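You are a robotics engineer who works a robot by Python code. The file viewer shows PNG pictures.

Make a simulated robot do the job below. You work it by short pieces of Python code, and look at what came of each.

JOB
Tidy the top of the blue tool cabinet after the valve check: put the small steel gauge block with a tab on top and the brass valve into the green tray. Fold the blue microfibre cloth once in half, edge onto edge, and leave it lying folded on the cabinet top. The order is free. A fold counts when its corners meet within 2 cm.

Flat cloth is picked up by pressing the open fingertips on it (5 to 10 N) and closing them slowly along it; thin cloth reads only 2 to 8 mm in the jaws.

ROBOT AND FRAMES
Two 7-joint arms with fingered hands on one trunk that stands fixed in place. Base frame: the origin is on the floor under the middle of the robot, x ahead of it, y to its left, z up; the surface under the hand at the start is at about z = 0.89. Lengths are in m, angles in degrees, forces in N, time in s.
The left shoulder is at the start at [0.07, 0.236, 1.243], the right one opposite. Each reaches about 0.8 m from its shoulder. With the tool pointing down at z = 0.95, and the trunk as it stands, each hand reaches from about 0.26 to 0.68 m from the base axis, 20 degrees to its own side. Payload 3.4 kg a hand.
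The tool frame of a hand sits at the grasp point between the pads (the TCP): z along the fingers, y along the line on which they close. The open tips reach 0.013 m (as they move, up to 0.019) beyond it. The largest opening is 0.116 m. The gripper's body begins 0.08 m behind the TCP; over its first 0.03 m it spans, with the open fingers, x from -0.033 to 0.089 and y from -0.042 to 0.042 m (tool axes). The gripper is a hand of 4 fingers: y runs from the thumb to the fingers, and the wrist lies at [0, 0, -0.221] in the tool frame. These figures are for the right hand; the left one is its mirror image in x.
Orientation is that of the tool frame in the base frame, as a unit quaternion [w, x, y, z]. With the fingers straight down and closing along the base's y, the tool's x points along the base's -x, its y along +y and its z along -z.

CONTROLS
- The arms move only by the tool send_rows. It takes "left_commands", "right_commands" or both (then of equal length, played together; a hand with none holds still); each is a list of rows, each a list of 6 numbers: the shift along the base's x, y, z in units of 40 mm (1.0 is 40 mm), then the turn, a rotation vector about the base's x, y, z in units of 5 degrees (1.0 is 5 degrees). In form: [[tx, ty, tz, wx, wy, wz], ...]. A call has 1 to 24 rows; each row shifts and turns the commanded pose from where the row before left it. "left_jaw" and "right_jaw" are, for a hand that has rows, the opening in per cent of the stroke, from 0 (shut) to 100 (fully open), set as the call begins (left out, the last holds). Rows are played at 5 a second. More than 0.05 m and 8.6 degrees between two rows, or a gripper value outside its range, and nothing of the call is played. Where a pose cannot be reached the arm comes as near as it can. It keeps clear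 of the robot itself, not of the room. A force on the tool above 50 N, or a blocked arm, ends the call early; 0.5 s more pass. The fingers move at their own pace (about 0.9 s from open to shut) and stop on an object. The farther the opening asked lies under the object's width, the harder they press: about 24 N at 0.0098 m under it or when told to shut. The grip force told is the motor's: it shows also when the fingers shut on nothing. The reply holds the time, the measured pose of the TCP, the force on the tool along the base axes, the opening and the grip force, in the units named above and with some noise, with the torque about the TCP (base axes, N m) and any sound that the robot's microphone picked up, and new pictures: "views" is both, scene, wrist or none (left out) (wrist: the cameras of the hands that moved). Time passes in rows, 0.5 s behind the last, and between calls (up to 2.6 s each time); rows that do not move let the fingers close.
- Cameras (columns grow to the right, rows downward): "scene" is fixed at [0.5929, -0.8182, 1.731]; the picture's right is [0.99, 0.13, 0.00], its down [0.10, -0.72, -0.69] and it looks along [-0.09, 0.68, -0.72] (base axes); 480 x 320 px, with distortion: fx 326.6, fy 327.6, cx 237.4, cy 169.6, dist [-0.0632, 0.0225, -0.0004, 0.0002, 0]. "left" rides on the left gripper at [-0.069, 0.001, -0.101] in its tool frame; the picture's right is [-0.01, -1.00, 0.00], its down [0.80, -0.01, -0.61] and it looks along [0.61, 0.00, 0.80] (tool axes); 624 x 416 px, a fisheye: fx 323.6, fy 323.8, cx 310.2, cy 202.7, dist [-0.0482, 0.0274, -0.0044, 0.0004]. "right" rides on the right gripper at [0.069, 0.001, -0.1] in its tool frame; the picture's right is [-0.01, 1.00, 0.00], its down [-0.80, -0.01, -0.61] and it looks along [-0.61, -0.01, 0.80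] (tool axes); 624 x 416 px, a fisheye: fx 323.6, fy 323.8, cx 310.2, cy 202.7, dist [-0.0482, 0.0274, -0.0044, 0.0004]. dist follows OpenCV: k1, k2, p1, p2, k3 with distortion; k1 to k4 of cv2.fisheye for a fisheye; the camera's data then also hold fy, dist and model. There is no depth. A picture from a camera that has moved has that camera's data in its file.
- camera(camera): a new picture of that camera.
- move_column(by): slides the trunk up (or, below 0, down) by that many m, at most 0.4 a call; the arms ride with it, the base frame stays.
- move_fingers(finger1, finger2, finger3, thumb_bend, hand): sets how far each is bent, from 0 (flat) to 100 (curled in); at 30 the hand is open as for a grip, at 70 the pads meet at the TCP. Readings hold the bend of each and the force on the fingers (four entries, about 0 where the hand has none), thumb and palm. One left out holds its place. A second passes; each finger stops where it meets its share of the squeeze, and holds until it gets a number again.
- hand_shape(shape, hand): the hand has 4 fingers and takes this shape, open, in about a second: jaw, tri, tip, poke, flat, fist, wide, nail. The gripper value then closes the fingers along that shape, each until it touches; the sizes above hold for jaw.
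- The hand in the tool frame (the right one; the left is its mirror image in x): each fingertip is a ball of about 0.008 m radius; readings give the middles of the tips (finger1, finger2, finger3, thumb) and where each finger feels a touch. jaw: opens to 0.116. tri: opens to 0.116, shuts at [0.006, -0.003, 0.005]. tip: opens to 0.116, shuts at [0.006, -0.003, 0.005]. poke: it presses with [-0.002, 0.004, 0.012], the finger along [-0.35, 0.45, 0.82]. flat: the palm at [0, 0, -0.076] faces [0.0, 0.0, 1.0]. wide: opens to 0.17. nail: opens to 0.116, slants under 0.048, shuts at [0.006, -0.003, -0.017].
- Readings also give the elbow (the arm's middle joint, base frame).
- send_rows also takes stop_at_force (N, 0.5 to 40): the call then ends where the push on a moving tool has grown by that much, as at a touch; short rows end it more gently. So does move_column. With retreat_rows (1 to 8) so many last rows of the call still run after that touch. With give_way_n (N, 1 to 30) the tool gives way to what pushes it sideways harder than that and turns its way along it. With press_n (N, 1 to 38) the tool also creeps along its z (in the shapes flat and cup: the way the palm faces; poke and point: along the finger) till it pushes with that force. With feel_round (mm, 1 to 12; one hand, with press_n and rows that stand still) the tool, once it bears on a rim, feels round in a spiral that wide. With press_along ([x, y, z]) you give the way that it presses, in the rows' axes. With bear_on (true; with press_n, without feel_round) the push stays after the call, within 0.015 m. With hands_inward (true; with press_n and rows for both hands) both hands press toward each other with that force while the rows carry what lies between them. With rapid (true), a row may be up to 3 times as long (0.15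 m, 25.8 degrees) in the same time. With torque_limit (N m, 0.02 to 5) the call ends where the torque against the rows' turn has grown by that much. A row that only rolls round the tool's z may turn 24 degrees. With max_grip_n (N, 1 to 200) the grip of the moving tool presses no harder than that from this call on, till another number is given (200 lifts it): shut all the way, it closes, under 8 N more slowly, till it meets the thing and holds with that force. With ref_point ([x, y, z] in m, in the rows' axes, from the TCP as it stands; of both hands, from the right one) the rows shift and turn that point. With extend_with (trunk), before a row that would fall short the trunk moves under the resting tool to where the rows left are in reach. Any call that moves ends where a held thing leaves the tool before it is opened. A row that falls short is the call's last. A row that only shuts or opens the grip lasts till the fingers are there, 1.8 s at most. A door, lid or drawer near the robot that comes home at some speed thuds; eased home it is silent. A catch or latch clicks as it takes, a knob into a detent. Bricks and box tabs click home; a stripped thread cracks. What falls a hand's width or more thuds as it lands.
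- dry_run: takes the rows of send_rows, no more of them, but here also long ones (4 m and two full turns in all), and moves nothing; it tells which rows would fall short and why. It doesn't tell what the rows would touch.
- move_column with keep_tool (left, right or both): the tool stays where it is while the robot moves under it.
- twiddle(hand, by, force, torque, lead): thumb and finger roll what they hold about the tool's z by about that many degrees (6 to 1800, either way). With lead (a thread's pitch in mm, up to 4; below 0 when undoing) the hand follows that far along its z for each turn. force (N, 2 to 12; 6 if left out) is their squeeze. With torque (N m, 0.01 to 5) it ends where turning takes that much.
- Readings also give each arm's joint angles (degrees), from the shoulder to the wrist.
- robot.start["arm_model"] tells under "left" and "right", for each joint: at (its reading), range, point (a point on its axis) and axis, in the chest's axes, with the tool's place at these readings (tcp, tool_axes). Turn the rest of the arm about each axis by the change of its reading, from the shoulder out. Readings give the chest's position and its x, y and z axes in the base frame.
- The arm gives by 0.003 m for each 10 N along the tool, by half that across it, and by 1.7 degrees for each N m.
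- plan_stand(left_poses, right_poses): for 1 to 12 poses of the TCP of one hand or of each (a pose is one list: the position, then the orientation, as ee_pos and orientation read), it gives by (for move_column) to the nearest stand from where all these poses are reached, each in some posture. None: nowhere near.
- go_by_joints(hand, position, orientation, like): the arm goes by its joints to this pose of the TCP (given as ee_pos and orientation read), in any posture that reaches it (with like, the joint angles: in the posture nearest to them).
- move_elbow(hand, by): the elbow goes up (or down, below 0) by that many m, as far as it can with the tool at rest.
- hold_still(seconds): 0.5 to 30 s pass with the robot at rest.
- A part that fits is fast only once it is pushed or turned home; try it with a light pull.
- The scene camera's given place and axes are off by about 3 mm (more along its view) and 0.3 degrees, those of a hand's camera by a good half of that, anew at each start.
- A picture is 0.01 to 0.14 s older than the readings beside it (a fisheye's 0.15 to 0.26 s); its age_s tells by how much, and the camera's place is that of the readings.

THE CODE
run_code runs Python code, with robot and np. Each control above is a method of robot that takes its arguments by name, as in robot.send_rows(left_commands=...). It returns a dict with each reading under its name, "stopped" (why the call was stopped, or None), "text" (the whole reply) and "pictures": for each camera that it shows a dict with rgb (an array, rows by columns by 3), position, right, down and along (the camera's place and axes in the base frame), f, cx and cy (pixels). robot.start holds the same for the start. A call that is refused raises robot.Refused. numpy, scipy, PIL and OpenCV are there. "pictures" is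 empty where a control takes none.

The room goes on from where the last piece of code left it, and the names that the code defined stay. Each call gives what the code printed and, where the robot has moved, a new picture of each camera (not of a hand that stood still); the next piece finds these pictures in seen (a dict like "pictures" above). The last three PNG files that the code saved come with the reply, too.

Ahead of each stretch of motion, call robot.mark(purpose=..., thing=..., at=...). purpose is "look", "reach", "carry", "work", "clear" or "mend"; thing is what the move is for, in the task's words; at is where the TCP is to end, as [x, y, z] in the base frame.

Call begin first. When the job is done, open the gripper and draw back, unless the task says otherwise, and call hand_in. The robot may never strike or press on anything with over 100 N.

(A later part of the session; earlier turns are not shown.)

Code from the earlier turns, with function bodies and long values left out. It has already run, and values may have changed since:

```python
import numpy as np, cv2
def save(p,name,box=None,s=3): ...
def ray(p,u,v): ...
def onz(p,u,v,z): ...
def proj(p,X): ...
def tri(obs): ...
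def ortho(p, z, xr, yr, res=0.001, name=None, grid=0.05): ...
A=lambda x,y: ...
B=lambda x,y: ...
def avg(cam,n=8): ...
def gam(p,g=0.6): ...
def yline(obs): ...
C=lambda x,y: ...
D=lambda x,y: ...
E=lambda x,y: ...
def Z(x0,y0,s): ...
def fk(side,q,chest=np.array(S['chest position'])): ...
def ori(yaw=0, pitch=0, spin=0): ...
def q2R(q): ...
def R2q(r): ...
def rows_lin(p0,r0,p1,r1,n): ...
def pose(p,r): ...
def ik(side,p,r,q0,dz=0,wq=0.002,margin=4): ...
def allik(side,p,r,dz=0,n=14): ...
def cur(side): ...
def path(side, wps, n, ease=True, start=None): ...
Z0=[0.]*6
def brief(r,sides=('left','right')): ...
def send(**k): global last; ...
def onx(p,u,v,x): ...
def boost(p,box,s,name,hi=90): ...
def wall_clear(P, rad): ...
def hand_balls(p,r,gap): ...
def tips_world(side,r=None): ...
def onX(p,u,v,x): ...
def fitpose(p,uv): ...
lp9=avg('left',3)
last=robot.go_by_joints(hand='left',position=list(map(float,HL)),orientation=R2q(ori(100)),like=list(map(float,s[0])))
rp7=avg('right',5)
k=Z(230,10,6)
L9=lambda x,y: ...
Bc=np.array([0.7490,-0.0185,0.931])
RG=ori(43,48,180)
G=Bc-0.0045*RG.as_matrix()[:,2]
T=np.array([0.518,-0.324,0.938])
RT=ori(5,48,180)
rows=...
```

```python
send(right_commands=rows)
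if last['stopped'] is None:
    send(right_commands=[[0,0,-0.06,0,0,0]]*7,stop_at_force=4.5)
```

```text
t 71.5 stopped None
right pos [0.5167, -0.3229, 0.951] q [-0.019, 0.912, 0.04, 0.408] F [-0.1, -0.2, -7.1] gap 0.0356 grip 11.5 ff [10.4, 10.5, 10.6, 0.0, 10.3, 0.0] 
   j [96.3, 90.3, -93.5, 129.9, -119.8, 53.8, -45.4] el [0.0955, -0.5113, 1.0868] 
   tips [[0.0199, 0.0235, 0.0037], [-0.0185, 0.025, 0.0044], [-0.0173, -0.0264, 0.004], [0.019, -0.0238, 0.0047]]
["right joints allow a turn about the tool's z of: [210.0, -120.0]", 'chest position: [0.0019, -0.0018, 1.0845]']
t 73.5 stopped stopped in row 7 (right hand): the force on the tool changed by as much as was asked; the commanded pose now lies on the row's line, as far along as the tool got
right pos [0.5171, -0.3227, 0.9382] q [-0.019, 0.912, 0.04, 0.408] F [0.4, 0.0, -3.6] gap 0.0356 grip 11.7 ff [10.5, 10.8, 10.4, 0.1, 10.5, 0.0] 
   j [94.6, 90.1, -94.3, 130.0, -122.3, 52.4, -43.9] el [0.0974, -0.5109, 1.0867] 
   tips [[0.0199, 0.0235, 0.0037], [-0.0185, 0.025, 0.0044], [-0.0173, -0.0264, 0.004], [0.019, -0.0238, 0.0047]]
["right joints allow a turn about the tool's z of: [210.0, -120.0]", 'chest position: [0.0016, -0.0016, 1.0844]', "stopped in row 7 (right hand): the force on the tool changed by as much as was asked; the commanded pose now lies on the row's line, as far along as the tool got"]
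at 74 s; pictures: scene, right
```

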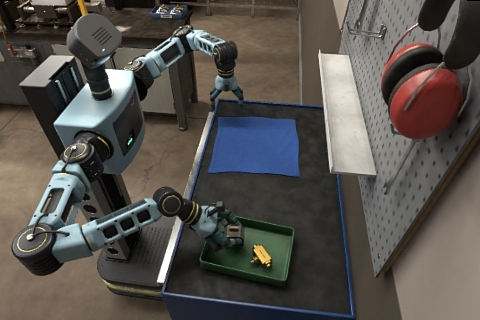

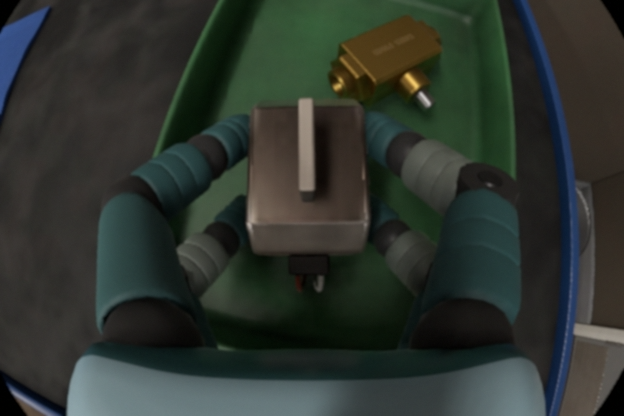

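```python
HR=np.array([0.425,-0.02,0.975])
robot.mark(purpose='clear',thing='steel gauge block',at=[0.505,-0.323,1.015])
send(right_commands=[Z0],right_jaw=56,views='wrist')
save(gam(last['pictures']['right'],0.65),'a.png',None,1.5)
p0,r0=cur('right')
rows=path('right',[(0.27,p0+[-0.012,0.001,0.078],ori(5,43,180)),(0.62,[0.465,-0.18,1.025],ori(10,20,132)),(1,HR,ori(92))],24)
print(robot.dry_run(right_commands=rows)['text'])
```

```text
t 74.7 stopped None
right pos [0.517, -0.3231, 0.9386] q [-0.019, 0.912, 0.04, 0.408] F [-0.3, -0.1, -0.5] gap 0.064 grip 0.1 ff [0.1, 0.0, 0.1, 0.0, 0.0, 0.1] 
   j [94.5, 90.1, -94.3, 129.8, -122.2, 52.2, -44.0] el [0.0974, -0.5109, 1.0867] 
   tips [[0.0194, 0.0397, 0.0052], [-0.0188, 0.0399, 0.0048], [-0.0186, -0.0405, 0.0049], [0.0187, -0.0413, 0.0036]]
["right joints allow a turn about the tool's z of: [210.0, -120.0]", 'chest position: [0.0027, -0.0, 1.0858]']
every row is in reach
right fingertips at the last pose, as now bent (base frame): [[0.385, -0.04, 0.969], [0.384, -0.002, 0.969], [0.464, 0.001, 0.969], [0.466, -0.037, 0.97]]
at 75 s; pictures: scene, right, a.png
```

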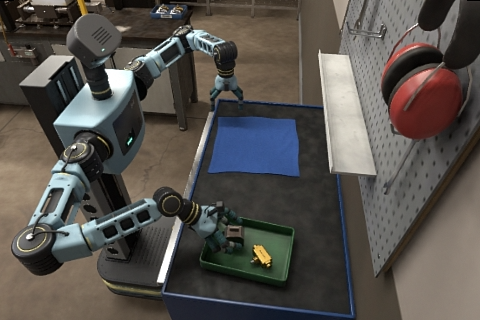

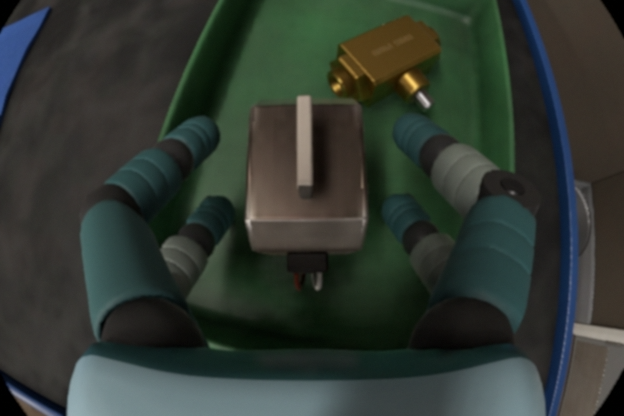

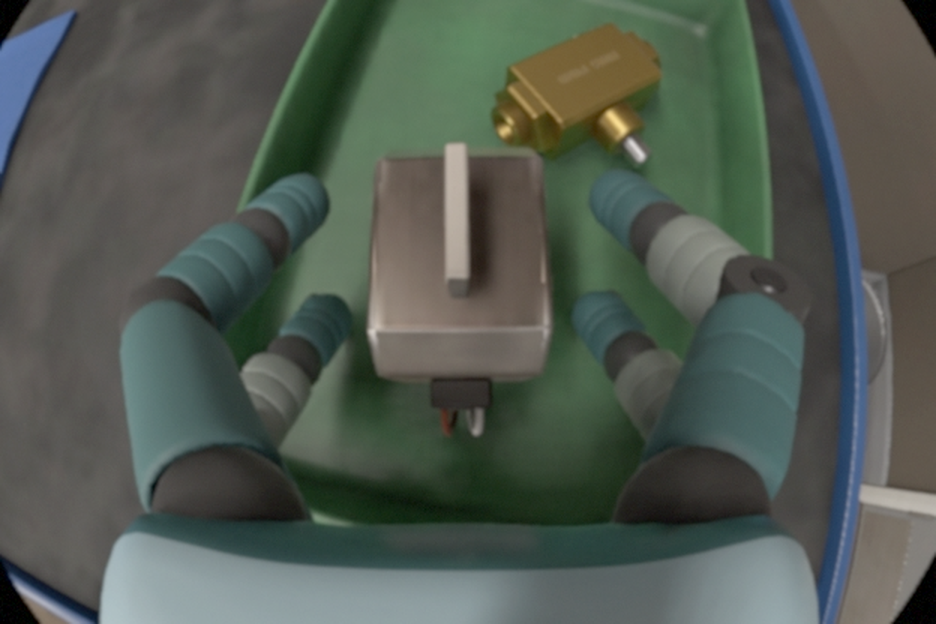

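```python
send(right_commands=rows[:7])
robot.mark(purpose='reach',thing='blue microfibre cloth',at=list(map(float,HR)))
send(right_commands=rows[7:]+[Z0],right_jaw=42)
rp8=avg('right',5); lp12=avg('left',5); sc9=avg('scene',8)
ortho(gam(rp8,0.7),0.893,(0.33,0.55),(-0.10,0.12),0.00022,'a.png',0.02)
ortho(gam(lp12,0.7),0.893,(0.33,0.55),(0.11,0.33),0.00022,'b.png',0.02)
save(gam(lp12,0.7),'c.png',None,2)
```

```text
t 76.6 stopped None
right pos [0.506, -0.3216, 1.0136] q [-0.016, 0.928, 0.039, 0.37] F [0.2, -0.4, -0.1] gap 0.0641 grip 0.1 ff [0.0, 0.1, 0.0, 0.0, 0.0, 0.1] 
   j [101.7, 86.7, -84.1, 126.6, -104.8, 68.3, -51.6] el [0.1156, -0.5043, 1.1002] 
   tips [[0.0194, 0.0397, 0.0052], [-0.0188, 0.0399, 0.0048], [-0.0186, -0.0405, 0.0049], [0.0187, -0.0413, 0.0036]]
["right joints allow a turn about the tool's z of: [220.0, -120.0]", 'chest position: [0.0027, -0.0, 1.0858]']
t 81.1 stopped None
right pos [0.425, -0.0202, 0.9744] q [0.004, 0.721, -0.693, 0.001] F [0.5, -0.1, 1.0] gap 0.0488 grip 0.1 ff [0.1, 0.1, 0.0, 0.0, 0.1, 0.1] 
   j [105.3, 20.7, -87.7, 96.3, -74.9, 96.4, 74.5] el [0.3253, -0.3082, 1.1588] 
   tips [[0.0186, 0.0317, 0.0052], [-0.0194, 0.0317, 0.004], [-0.0192, -0.0314, 0.0047], [0.0189, -0.0323, 0.0046]]
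["right joints allow a turn about the tool's z of: [100.0, -240.0]", 'chest position: [0.0035, 0.0001, 1.087]']
at 81 s; pictures: scene, right, a.png, b.png, c.png
```

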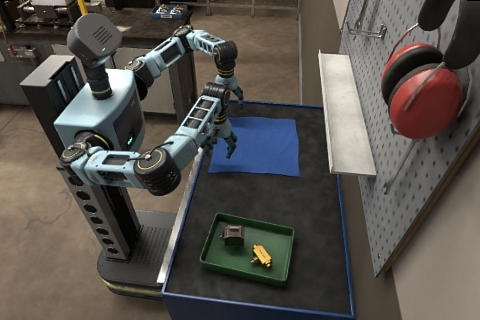

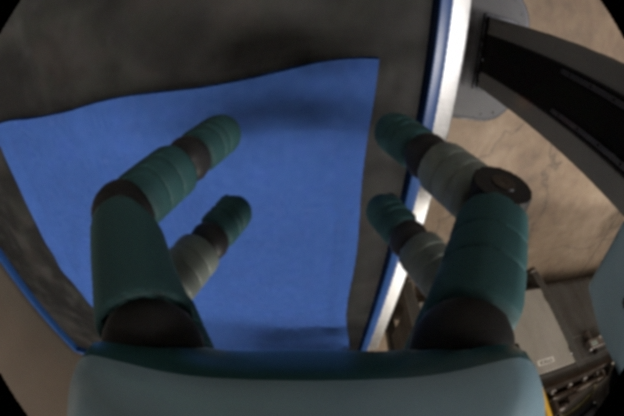

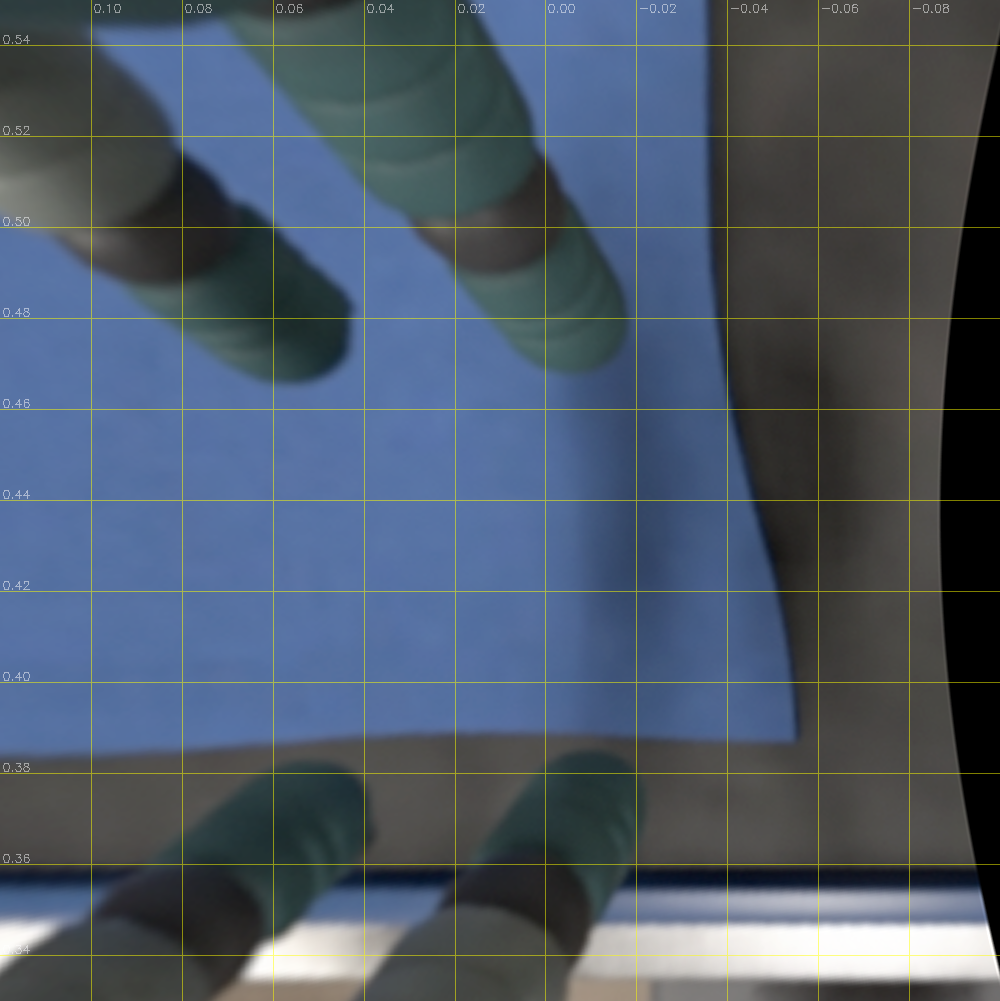

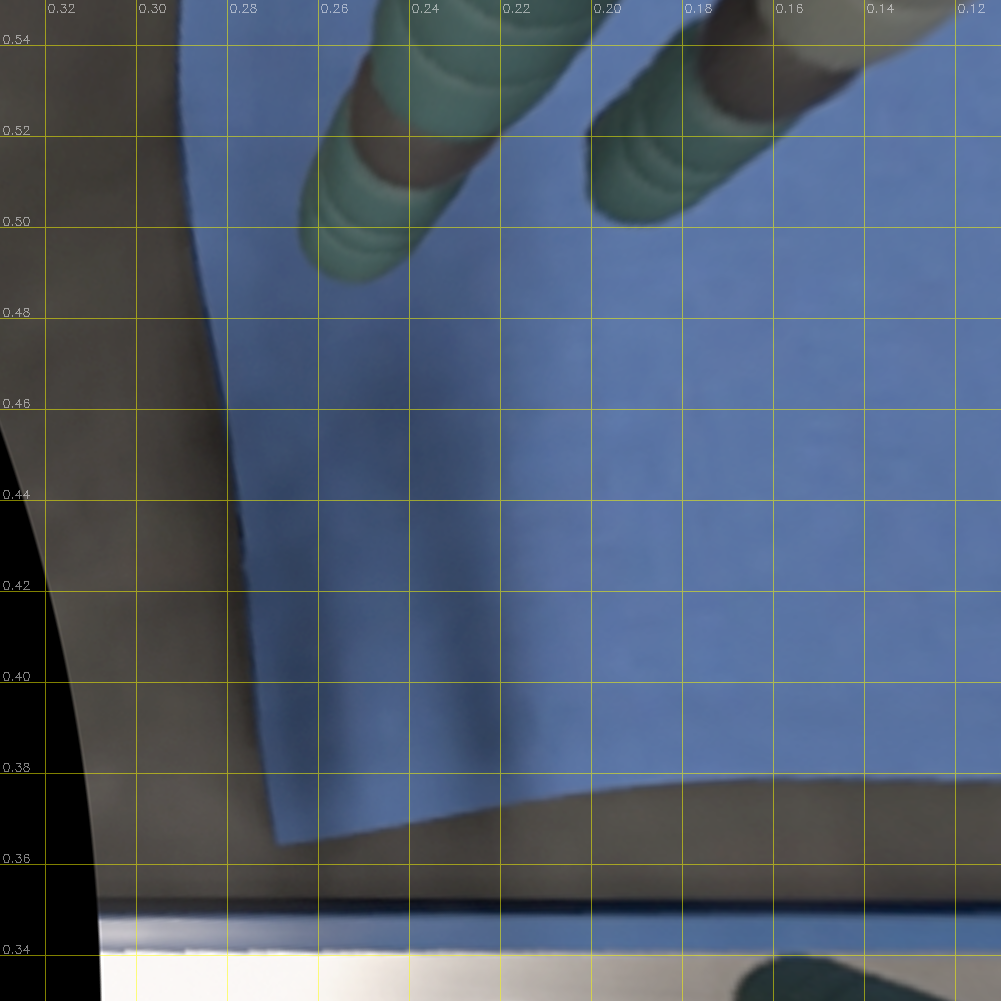

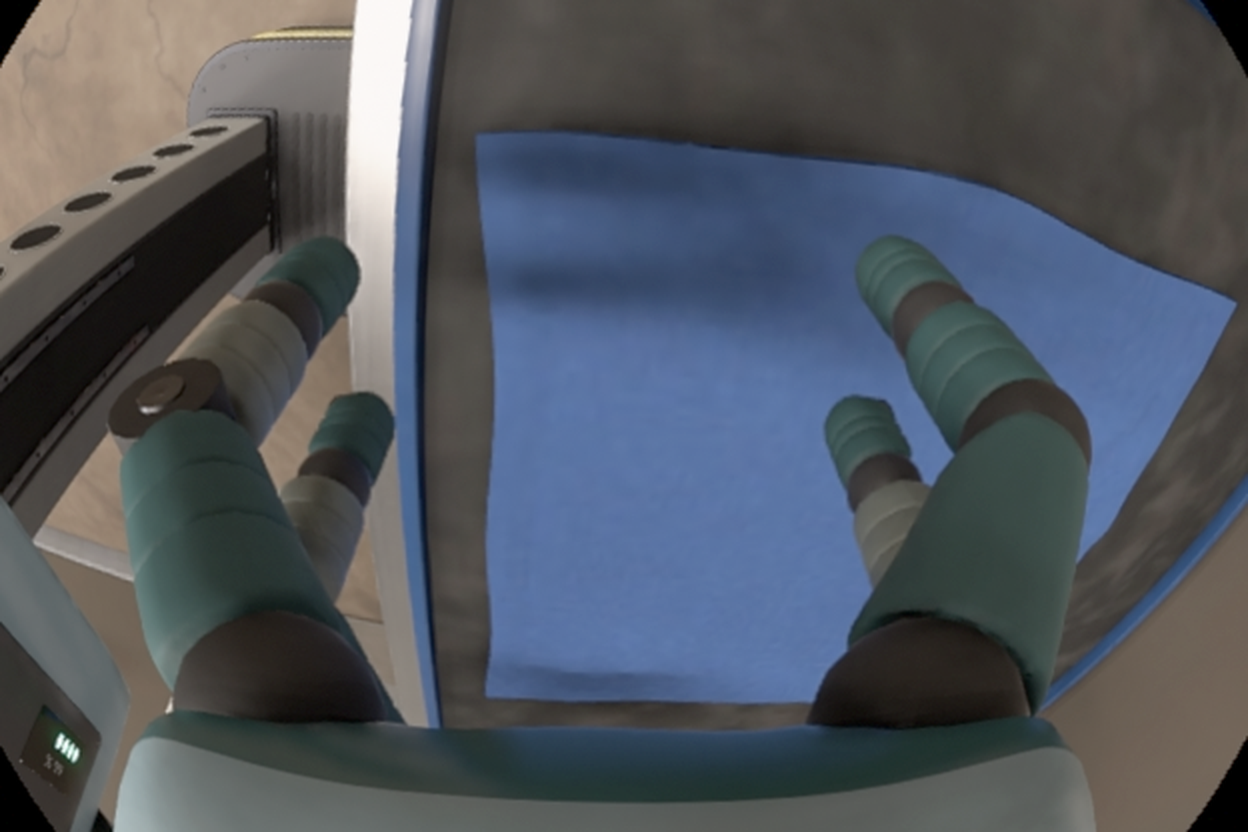

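```python
PR=np.array([0.426,-0.017,0.912]); PL=np.array([0.4103,0.2445,0.912])
robot.mark(purpose='reach',thing='blue microfibre cloth',at=[0.426,-0.017,0.905])
rr_=path('right',[(1,PR,ori(94))],7); rl_=path('left',[(1,PL,ori(98))],7)
send(right_commands=rr_,left_commands=rl_,right_jaw=39,left_jaw=39)
send(right_commands=[Z0]*6,left_commands=[Z0]*6,press_n=7,views='both')
print(tips_world('left').round(4),tips_world('right').round(4))
save(gam(last['pictures']['right'],0.7),'a.png',None,2); save(gam(last['pictures']['left'],0.7),'b.png',None,2)
```

```text
t 83.8 stopped None
left pos [0.4099, 0.2446, 0.9125] q [0.002, 0.755, -0.655, -0.002] F [0.1, 0.0, 0.1] gap 0.0449 grip 0.1 ff [0.1, 0.1, 0.0, 0.0, 0.0, 0.0] 
   j [102.9, 65.3, -94.9, 119.7, -82.0, 93.2, 62.4] el [0.2043, 0.4726, 1.1155] 
   tips [[-0.0189, 0.0304, 0.0035], [0.0185, 0.0318, 0.0048], [0.0197, -0.0302, 0.005], [-0.0196, -0.0309, 0.0054]]
right pos [0.426, -0.0159, 0.9138] q [-0.001, 0.728, -0.685, -0.002] F [-0.6, -0.7, -0.1] gap 0.0453 grip 0.0 ff [0.0, 0.1, 0.0, 0.0, 0.0, 0.0] 
   j [99.6, 21.3, -91.9, 99.3, -80.9, 89.9, 74.4] el [0.3293, -0.3078, 1.1306] 
   tips [[0.0192, 0.0299, 0.005], [-0.0193, 0.0302, 0.0039], [-0.0195, -0.0302, 0.0045], [0.019, -0.0312, 0.0041]]
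["left joints allow a turn about the tool's z of: [230.0, -110.0]", "right joints allow a turn about the tool's z of: [100.0, -240.0]", 'chest position: [0.0035, 0.0001, 1.087]']
t 85.7 stopped None
left pos [0.4093, 0.2442, 0.9063] q [0.0, 0.756, -0.655, 0.001] F [0.5, 1.0, 9.5] gap 0.0441 grip 0.0 ff [0.0, 0.0, 0.1, 0.0, 0.0, 0.1] 
   j [101.8, 65.2, -95.3, 119.7, -83.1, 92.2, 62.4] el [0.2076, 0.472, 1.1134] 
   tips [[-0.0184, 0.0302, 0.0053], [0.0192, 0.0297, 0.0046], [0.0197, -0.0302, 0.005], [-0.0173, -0.0303, 0.0043]]
right pos [0.425, -0.0181, 0.9061] q [-0.002, 0.728, -0.685, -0.002] F [0.9, 0.8, 7.2] gap 0.0449 grip 0.1 ff [0.0, 0.0, 0.0, 0.0, 0.0, 0.1] 
   j [98.9, 21.4, -92.4, 99.4, -81.6, 89.2, 74.2] el [0.3299, -0.3086, 1.1253] 
   tips [[0.0193, 0.0299, 0.0048], [-0.0191, 0.03, 0.005], [-0.0195, -0.0303, 0.0048], [0.019, -0.0312, 0.0041]]
["left joints allow a turn about the tool's z of: [230.0, -110.0]", "right joints allow a turn about the tool's z of: [100.0, -240.0]", 'chest position: [0.0016, 0.001, 1.0856]']
[[0.3768 0.2581 0.9009]
 [0.3826 0.221  0.9017]
 [0.442  0.229  0.9014]
 [0.4368 0.2656 0.902 ]] [[ 3.963e-01 -3.920e-02  9.012e-01]
 [ 3.939e-01 -8.000e-04  9.012e-01]
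 [ 4.541e-01  3.200e-03  9.014e-01]
 [ 4.573e-01 -3.510e-02  9.019e-01]]
at 86 s; pictures: scene, right, left, a.png, b.png
```

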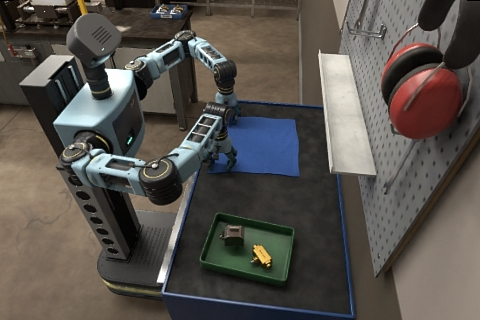

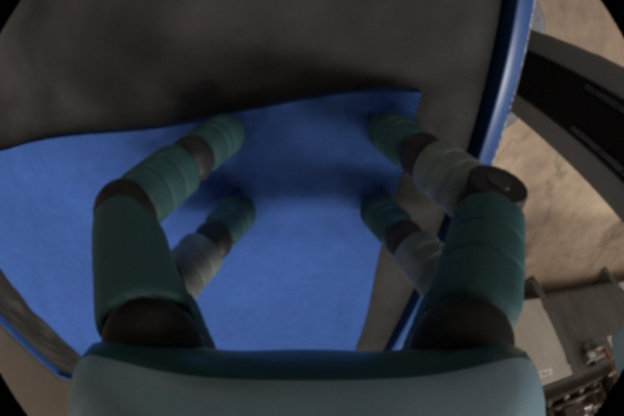

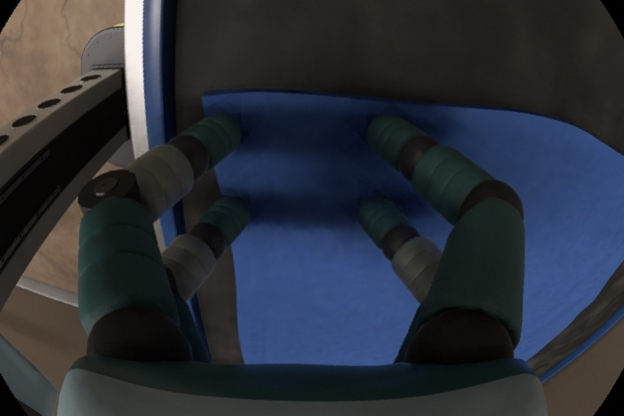

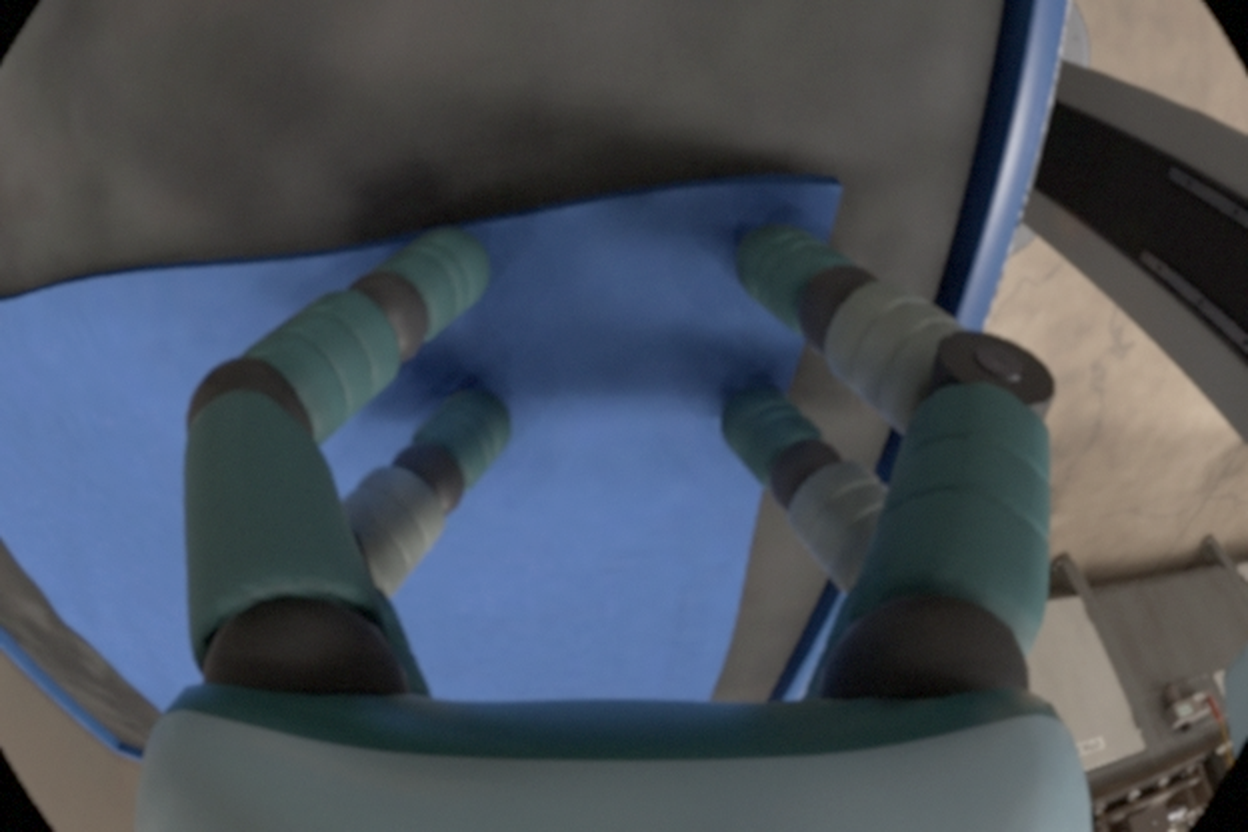

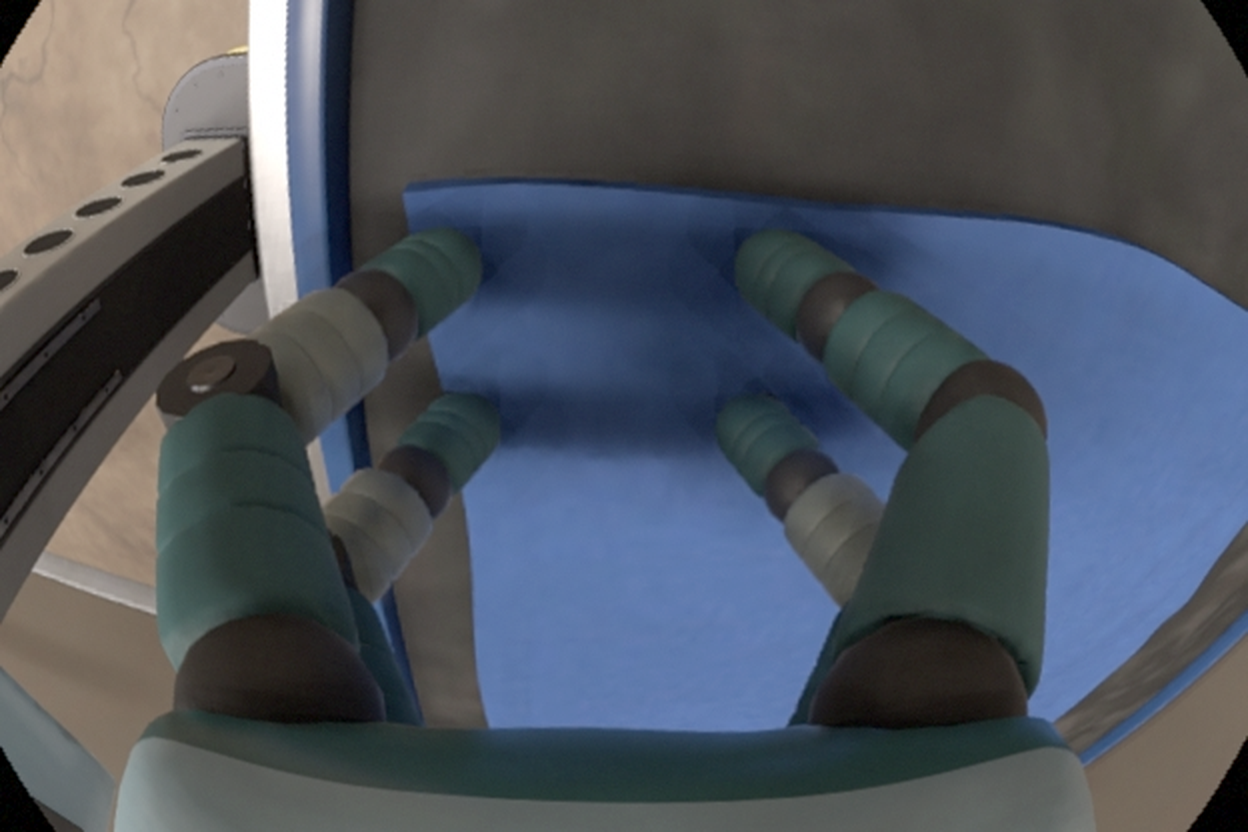

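```python
robot.mark(purpose='work',thing='blue microfibre cloth',at=[0.426,-0.017,0.906])
send(right_commands=[Z0]*9,left_commands=[Z0]*9,press_n=7,right_jaw=0,left_jaw=0,max_grip_n=7,views='both')
save(gam(last['pictures']['right'],0.7),'a.png',None,2); save(gam(last['pictures']['left'],0.7),'b.png',None,2)
```

```text
t 88.1 stopped None
left pos [0.4081, 0.243, 0.9067] q [0.001, 0.756, -0.655, 0.001] F [-0.6, -1.0, 8.7] gap 0.0015 grip 7.4 ff [0.0, 0.0, 0.0, 0.1, 0.0, 0.0] 
   j [101.9, 65.3, -95.2, 119.6, -82.9, 92.2, 62.3] el [0.2085, 0.4739, 1.1132] 
   tips [[-0.0186, 0.0106, 0.0055], [0.0192, 0.0096, 0.0065], [0.0186, -0.0117, 0.0049], [-0.0189, -0.0102, 0.0052]]
right pos [0.4252, -0.0172, 0.9081] q [-0.003, 0.728, -0.685, -0.003] F [-0.1, 0.3, 8.9] gap 0.0 grip 6.5 ff [0.1, 0.1, 0.0, 0.1, 0.0, 0.0] 
   j [99.0, 21.4, -92.3, 99.3, -81.5, 89.2, 74.3] el [0.3309, -0.308, 1.1284] 
   tips [[0.0195, 0.0107, 0.0052], [-0.0192, 0.0098, 0.0052], [-0.0189, -0.0103, 0.0051], [0.0189, -0.0084, 0.0051]]
["left joints allow a turn about the tool's z of: [230.0, -110.0]", "right joints allow a turn about the tool's z of: [100.0, -240.0]", 'chest position: [0.0014, 0.0006, 1.0855]']
at 88 s; pictures: scene, right, left, a.png, b.png
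```

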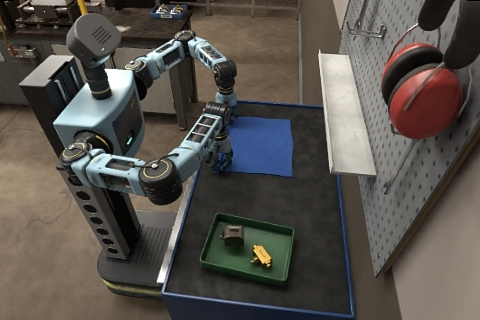

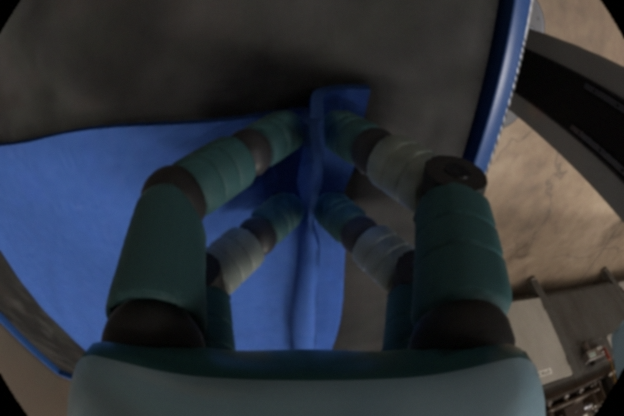

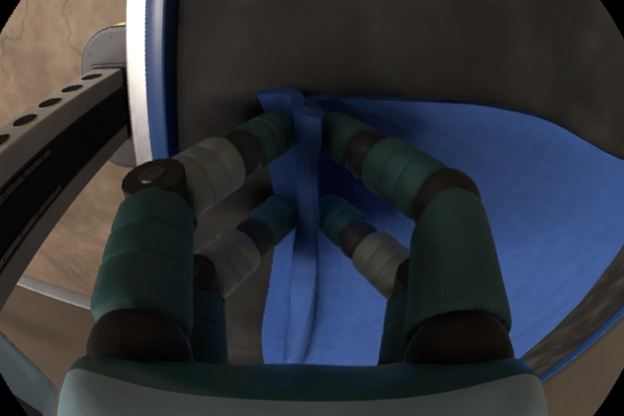

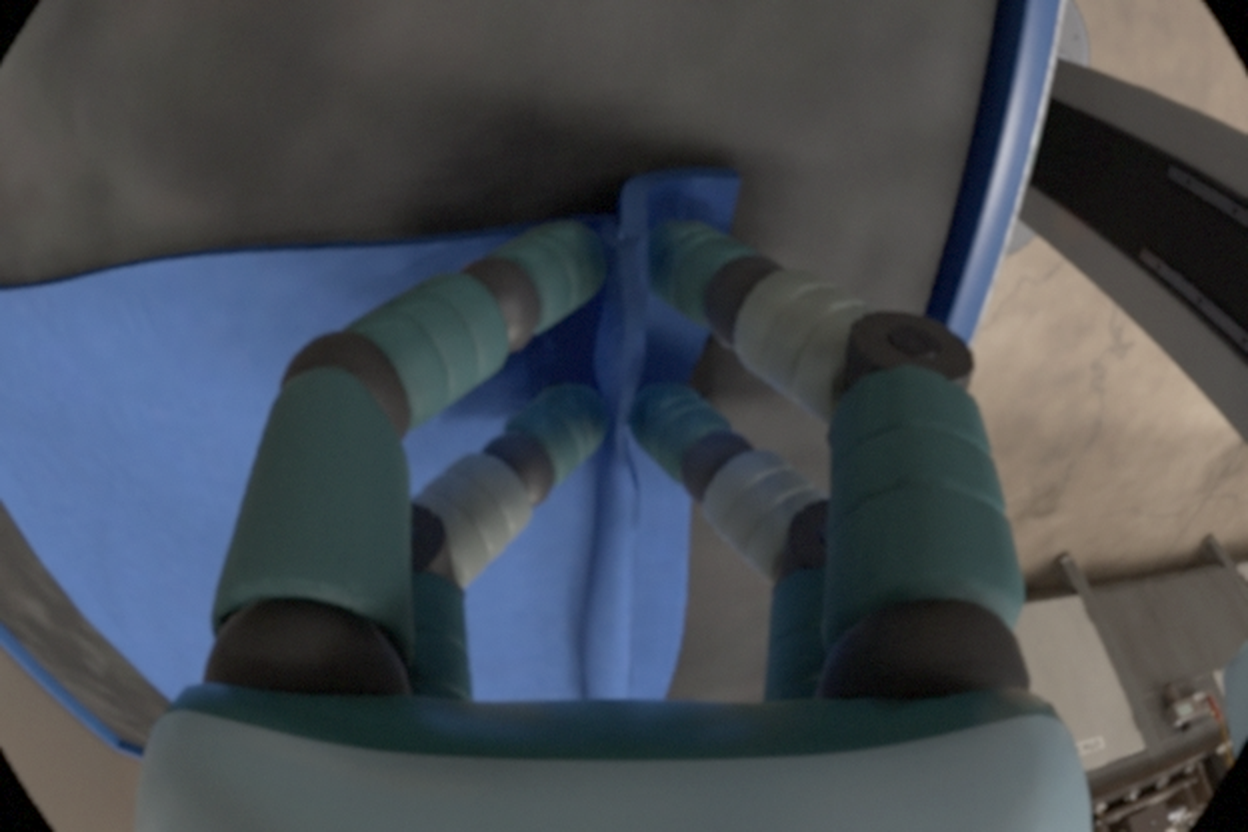

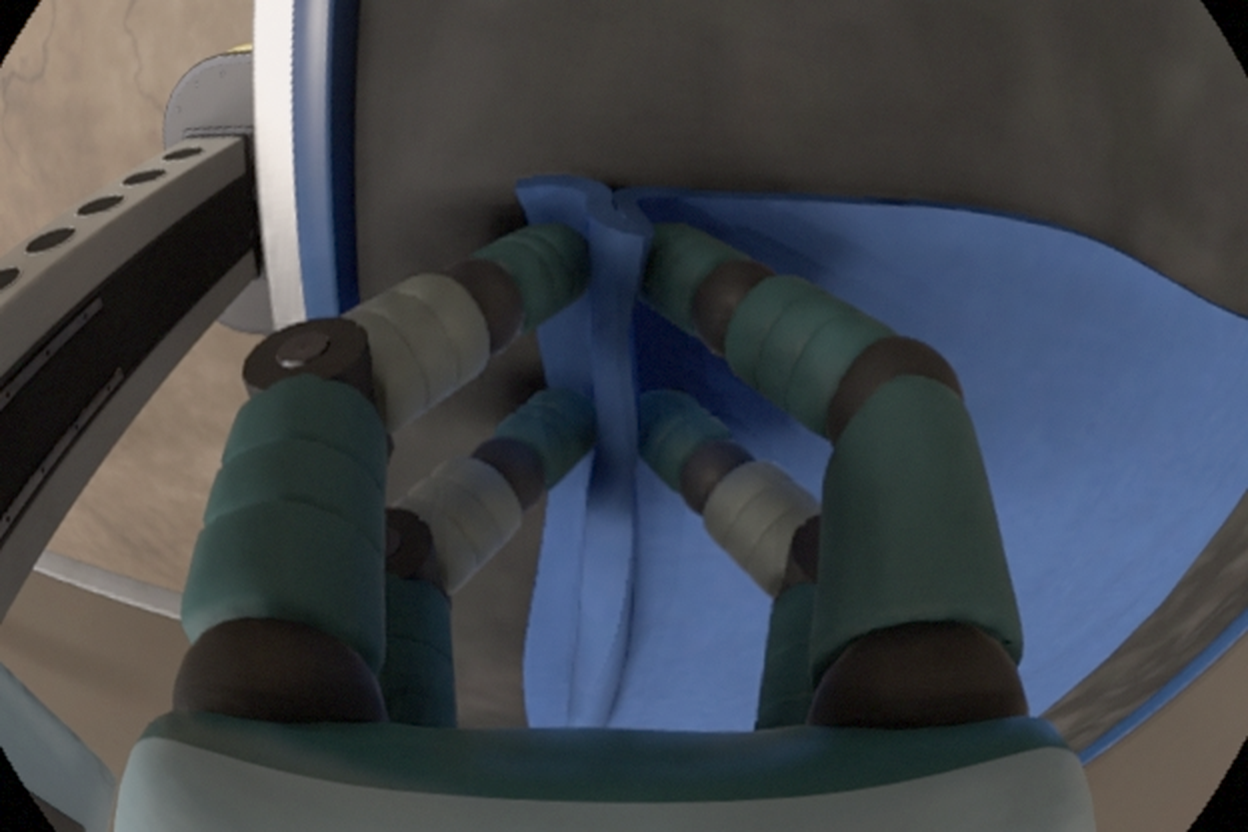

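```python
pR0,rR0=cur('right'); pL0,rL0=cur('left')
robot.mark(purpose='work',thing='blue microfibre cloth',at=[0.53,-0.01,0.93])
d1=np.array([0.008,0.0006,0.125])
rr_=path('right',[(1,pR0+d1,rR0)],12); rl_=path('left',[(1,pL0+d1,rL0)],12)
print(robot.dry_run(right_commands=rr_,left_commands=rl_)['text'])
send(right_commands=rr_+[Z0],left_commands=rl_+[Z0],max_grip_n=14)
rp9=avg('right',4); lp13=avg('left',4); sc10=avg('scene',8)
save(gam(rp9,0.7),'a.png',None,2); save(gam(lp13,0.7),'b.png',None,2); save(gam(sc10,0.7),'c.png',(170,70,330,200),7)
```

```text
every row is in reach
left fingertips at the last pose, as now bent (base frame): [[0.406, 0.262, 1.024], [0.412, 0.224, 1.024], [0.431, 0.227, 1.024], [0.425, 0.264, 1.024]]
right fingertips at the last pose, as now bent (base frame): [[0.424, -0.036, 1.023], [0.423, 0.002, 1.023], [0.441, 0.004, 1.023], [0.443, -0.034, 1.023]]
t 91.3 stopped None
left pos [0.4185, 0.2448, 1.0291] q [0.001, 0.755, -0.656, 0.0] F [-0.3, -0.3, -0.6] gap 0.0018 grip 13.8 ff [0.0, 0.1, 0.1, 0.1, 0.1, 0.1] 
   j [111.7, 59.2, -85.4, 109.0, -71.2, 107.9, 61.3] el [0.2235, 0.4582, 1.1465] 
   tips [[-0.0185, 0.0086, 0.0054], [0.0197, 0.0082, 0.0054], [0.0192, -0.0093, 0.0047], [-0.018, -0.0091, 0.0042]]
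right pos [0.4333, -0.0151, 1.0285] q [-0.001, 0.728, -0.685, -0.003] F [0.2, 0.8, 0.3] gap 0.0 grip 14.2 ff [0.1, 0.0, 0.0, 0.0, 0.1, 0.0] 
   j [109.1, 18.0, -83.6, 88.8, -71.6, 102.0, 70.4] el [0.3253, -0.2939, 1.1766] 
   tips [[0.0195, 0.0107, 0.0052], [-0.0191, 0.0095, 0.0052], [-0.0191, -0.0085, 0.005], [0.018, -0.0068, 0.0038]]
["left joints allow a turn about the tool's z of: [230.0, -110.0]", "right joints allow a turn about the tool's z of: [140.0, -240.0]", 'chest position: [0.0029, 0.0016, 1.0863]']
at 92 s; pictures: scene, right, left, a.png, b.png, c.png
```

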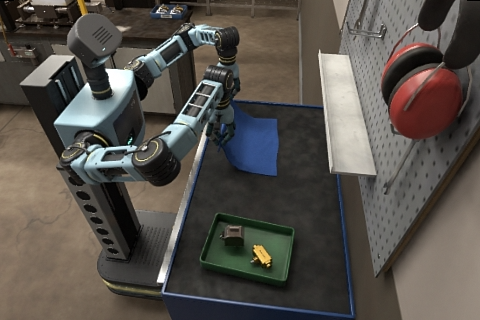

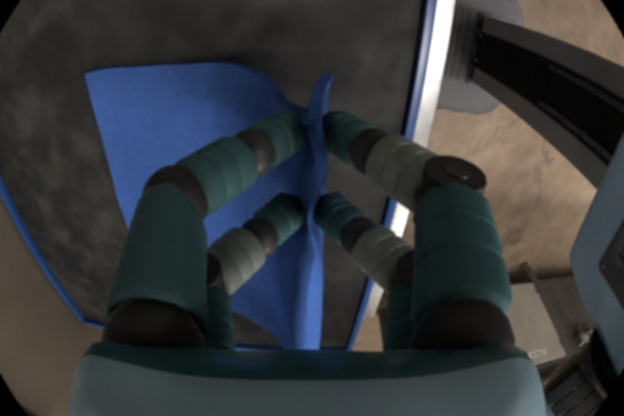

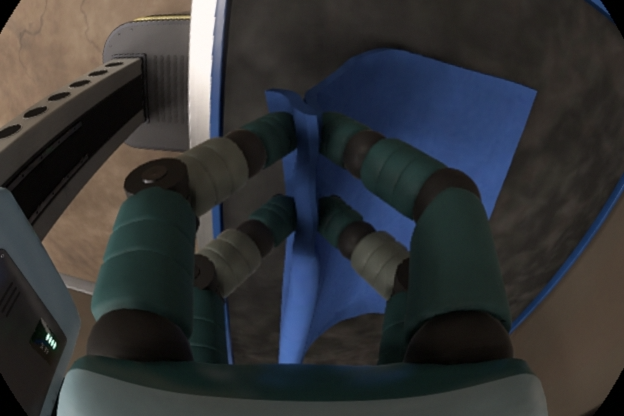

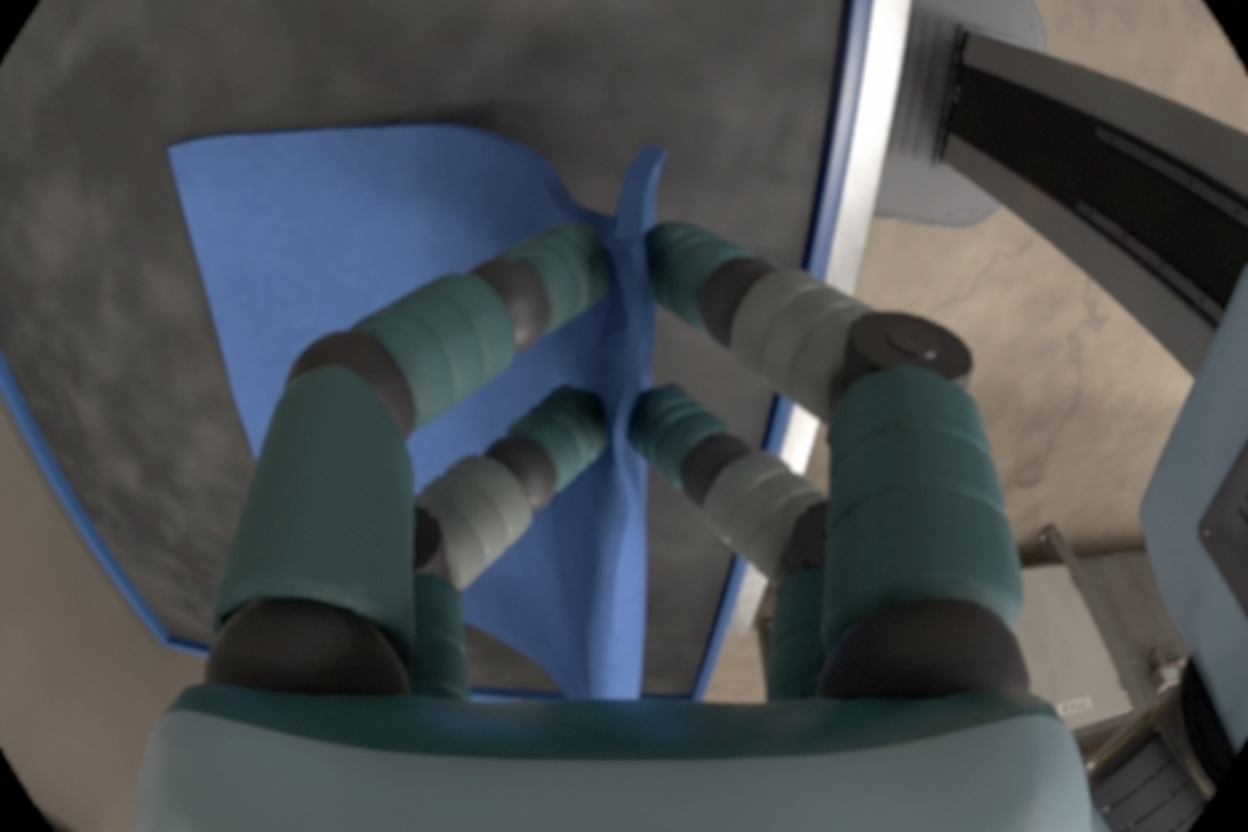

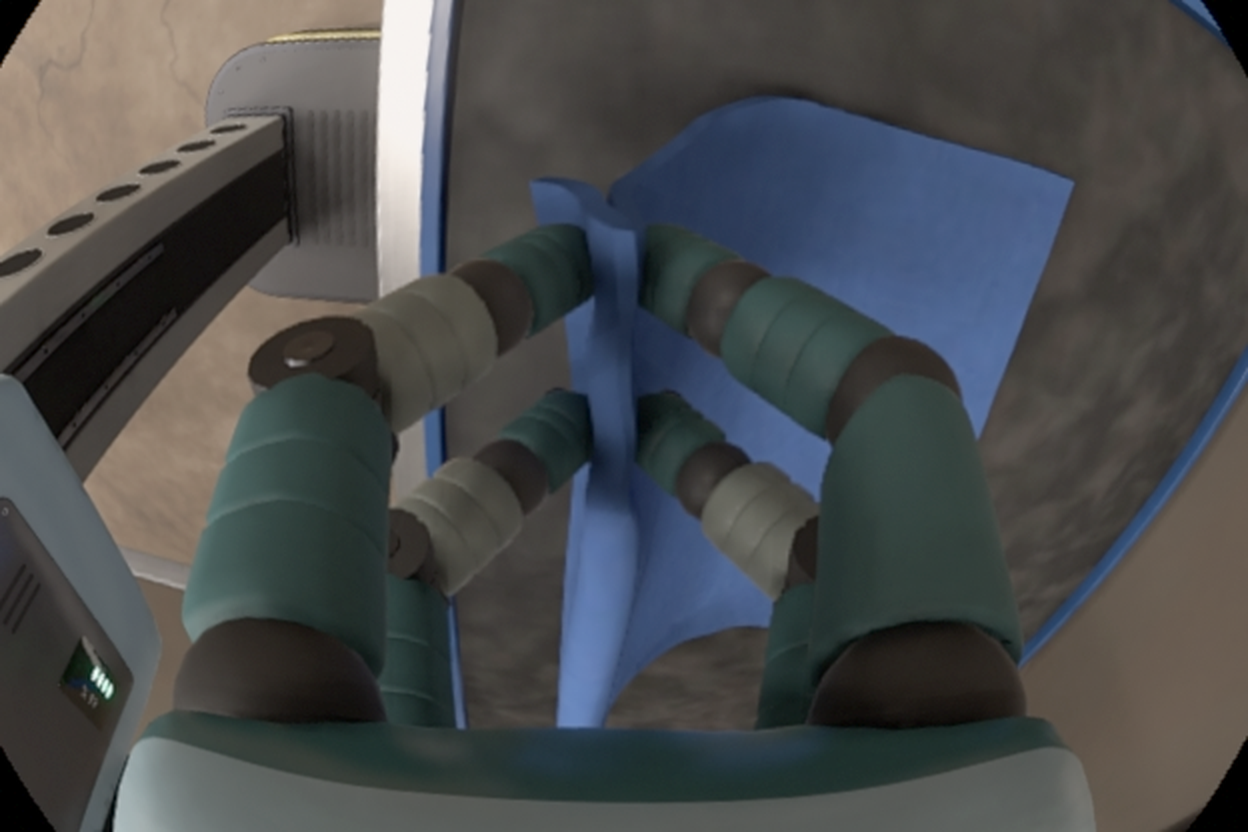

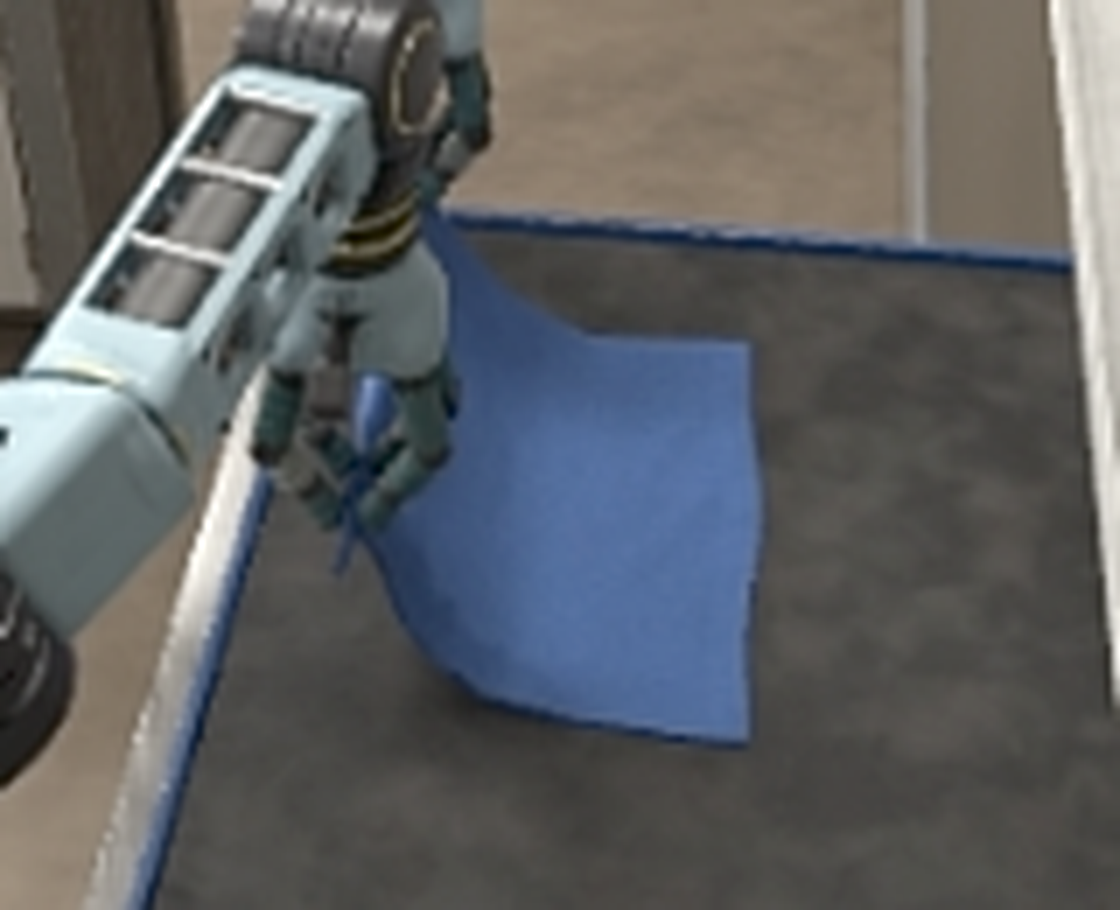

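```python
FR=onz(rp9,*B(169,148),0.893); FL=onz(lp13,*B(1075,181),0.893); print(FR,FL)
m=Z(170,70,7); print(onz(sc10,*m(750,742),0.893),onz(sc10,*m(751,343),0.893))
print('right flap corner',tri([(rp9,*B(665,150)),(sc10,*m(338,575))]))
def ony(p,u,v,y0,sl=0.08,x0=0.43):
    o,d=ray(p,u,v); t=(y0+sl*(o[0]-x0)-o[1])/(d[1]-sl*d[0]); return (o+d*t).round(4)
print('right side edge',[ony(sc10,*m(*q),-0.042)[[0,2]].tolist() for q in ((362,535),(385,580),(410,630),(445,672),(480,698),(530,712),(620,728),(750,745))])
print('left side edge',[ony(sc10,*m(*q),0.285)[[0,2]].tolist() for q in ((440,212),(475,250),(510,290),(545,312),(585,333),(650,338),(751,343))])
save(gam(rp9,0.6),'a.png',(240,50,400,260),5); save(gam(lp13,0.6),'b.png',(230,50,390,260),5)
```

```text
[ 0.63118977 -0.03461057  0.893     ] [0.61556604 0.28800771 0.893     ]
[ 0.6249723  -0.03517056  0.893     ] [0.60892982 0.28831063 0.893     ]
right flap corner (array([ 0.4253, -0.0506,  0.9958]), [0.0015, 0.0015])
right side edge [[0.4343, 1.014], [0.4443, 0.9859], [0.4555, 0.9533], [0.4721, 0.9252], [0.4894, 0.9077], [0.5144, 0.8991], [0.5597, 0.89], [0.6255, 0.8814]]
left side edge [[0.4227, 0.971], [0.443, 0.9453], [0.4637, 0.9175], [0.4848, 0.9023], [0.5092, 0.8877], [0.5484, 0.8857], [0.6091, 0.8847]]
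at 92 s; pictures: a.png, b.png
```

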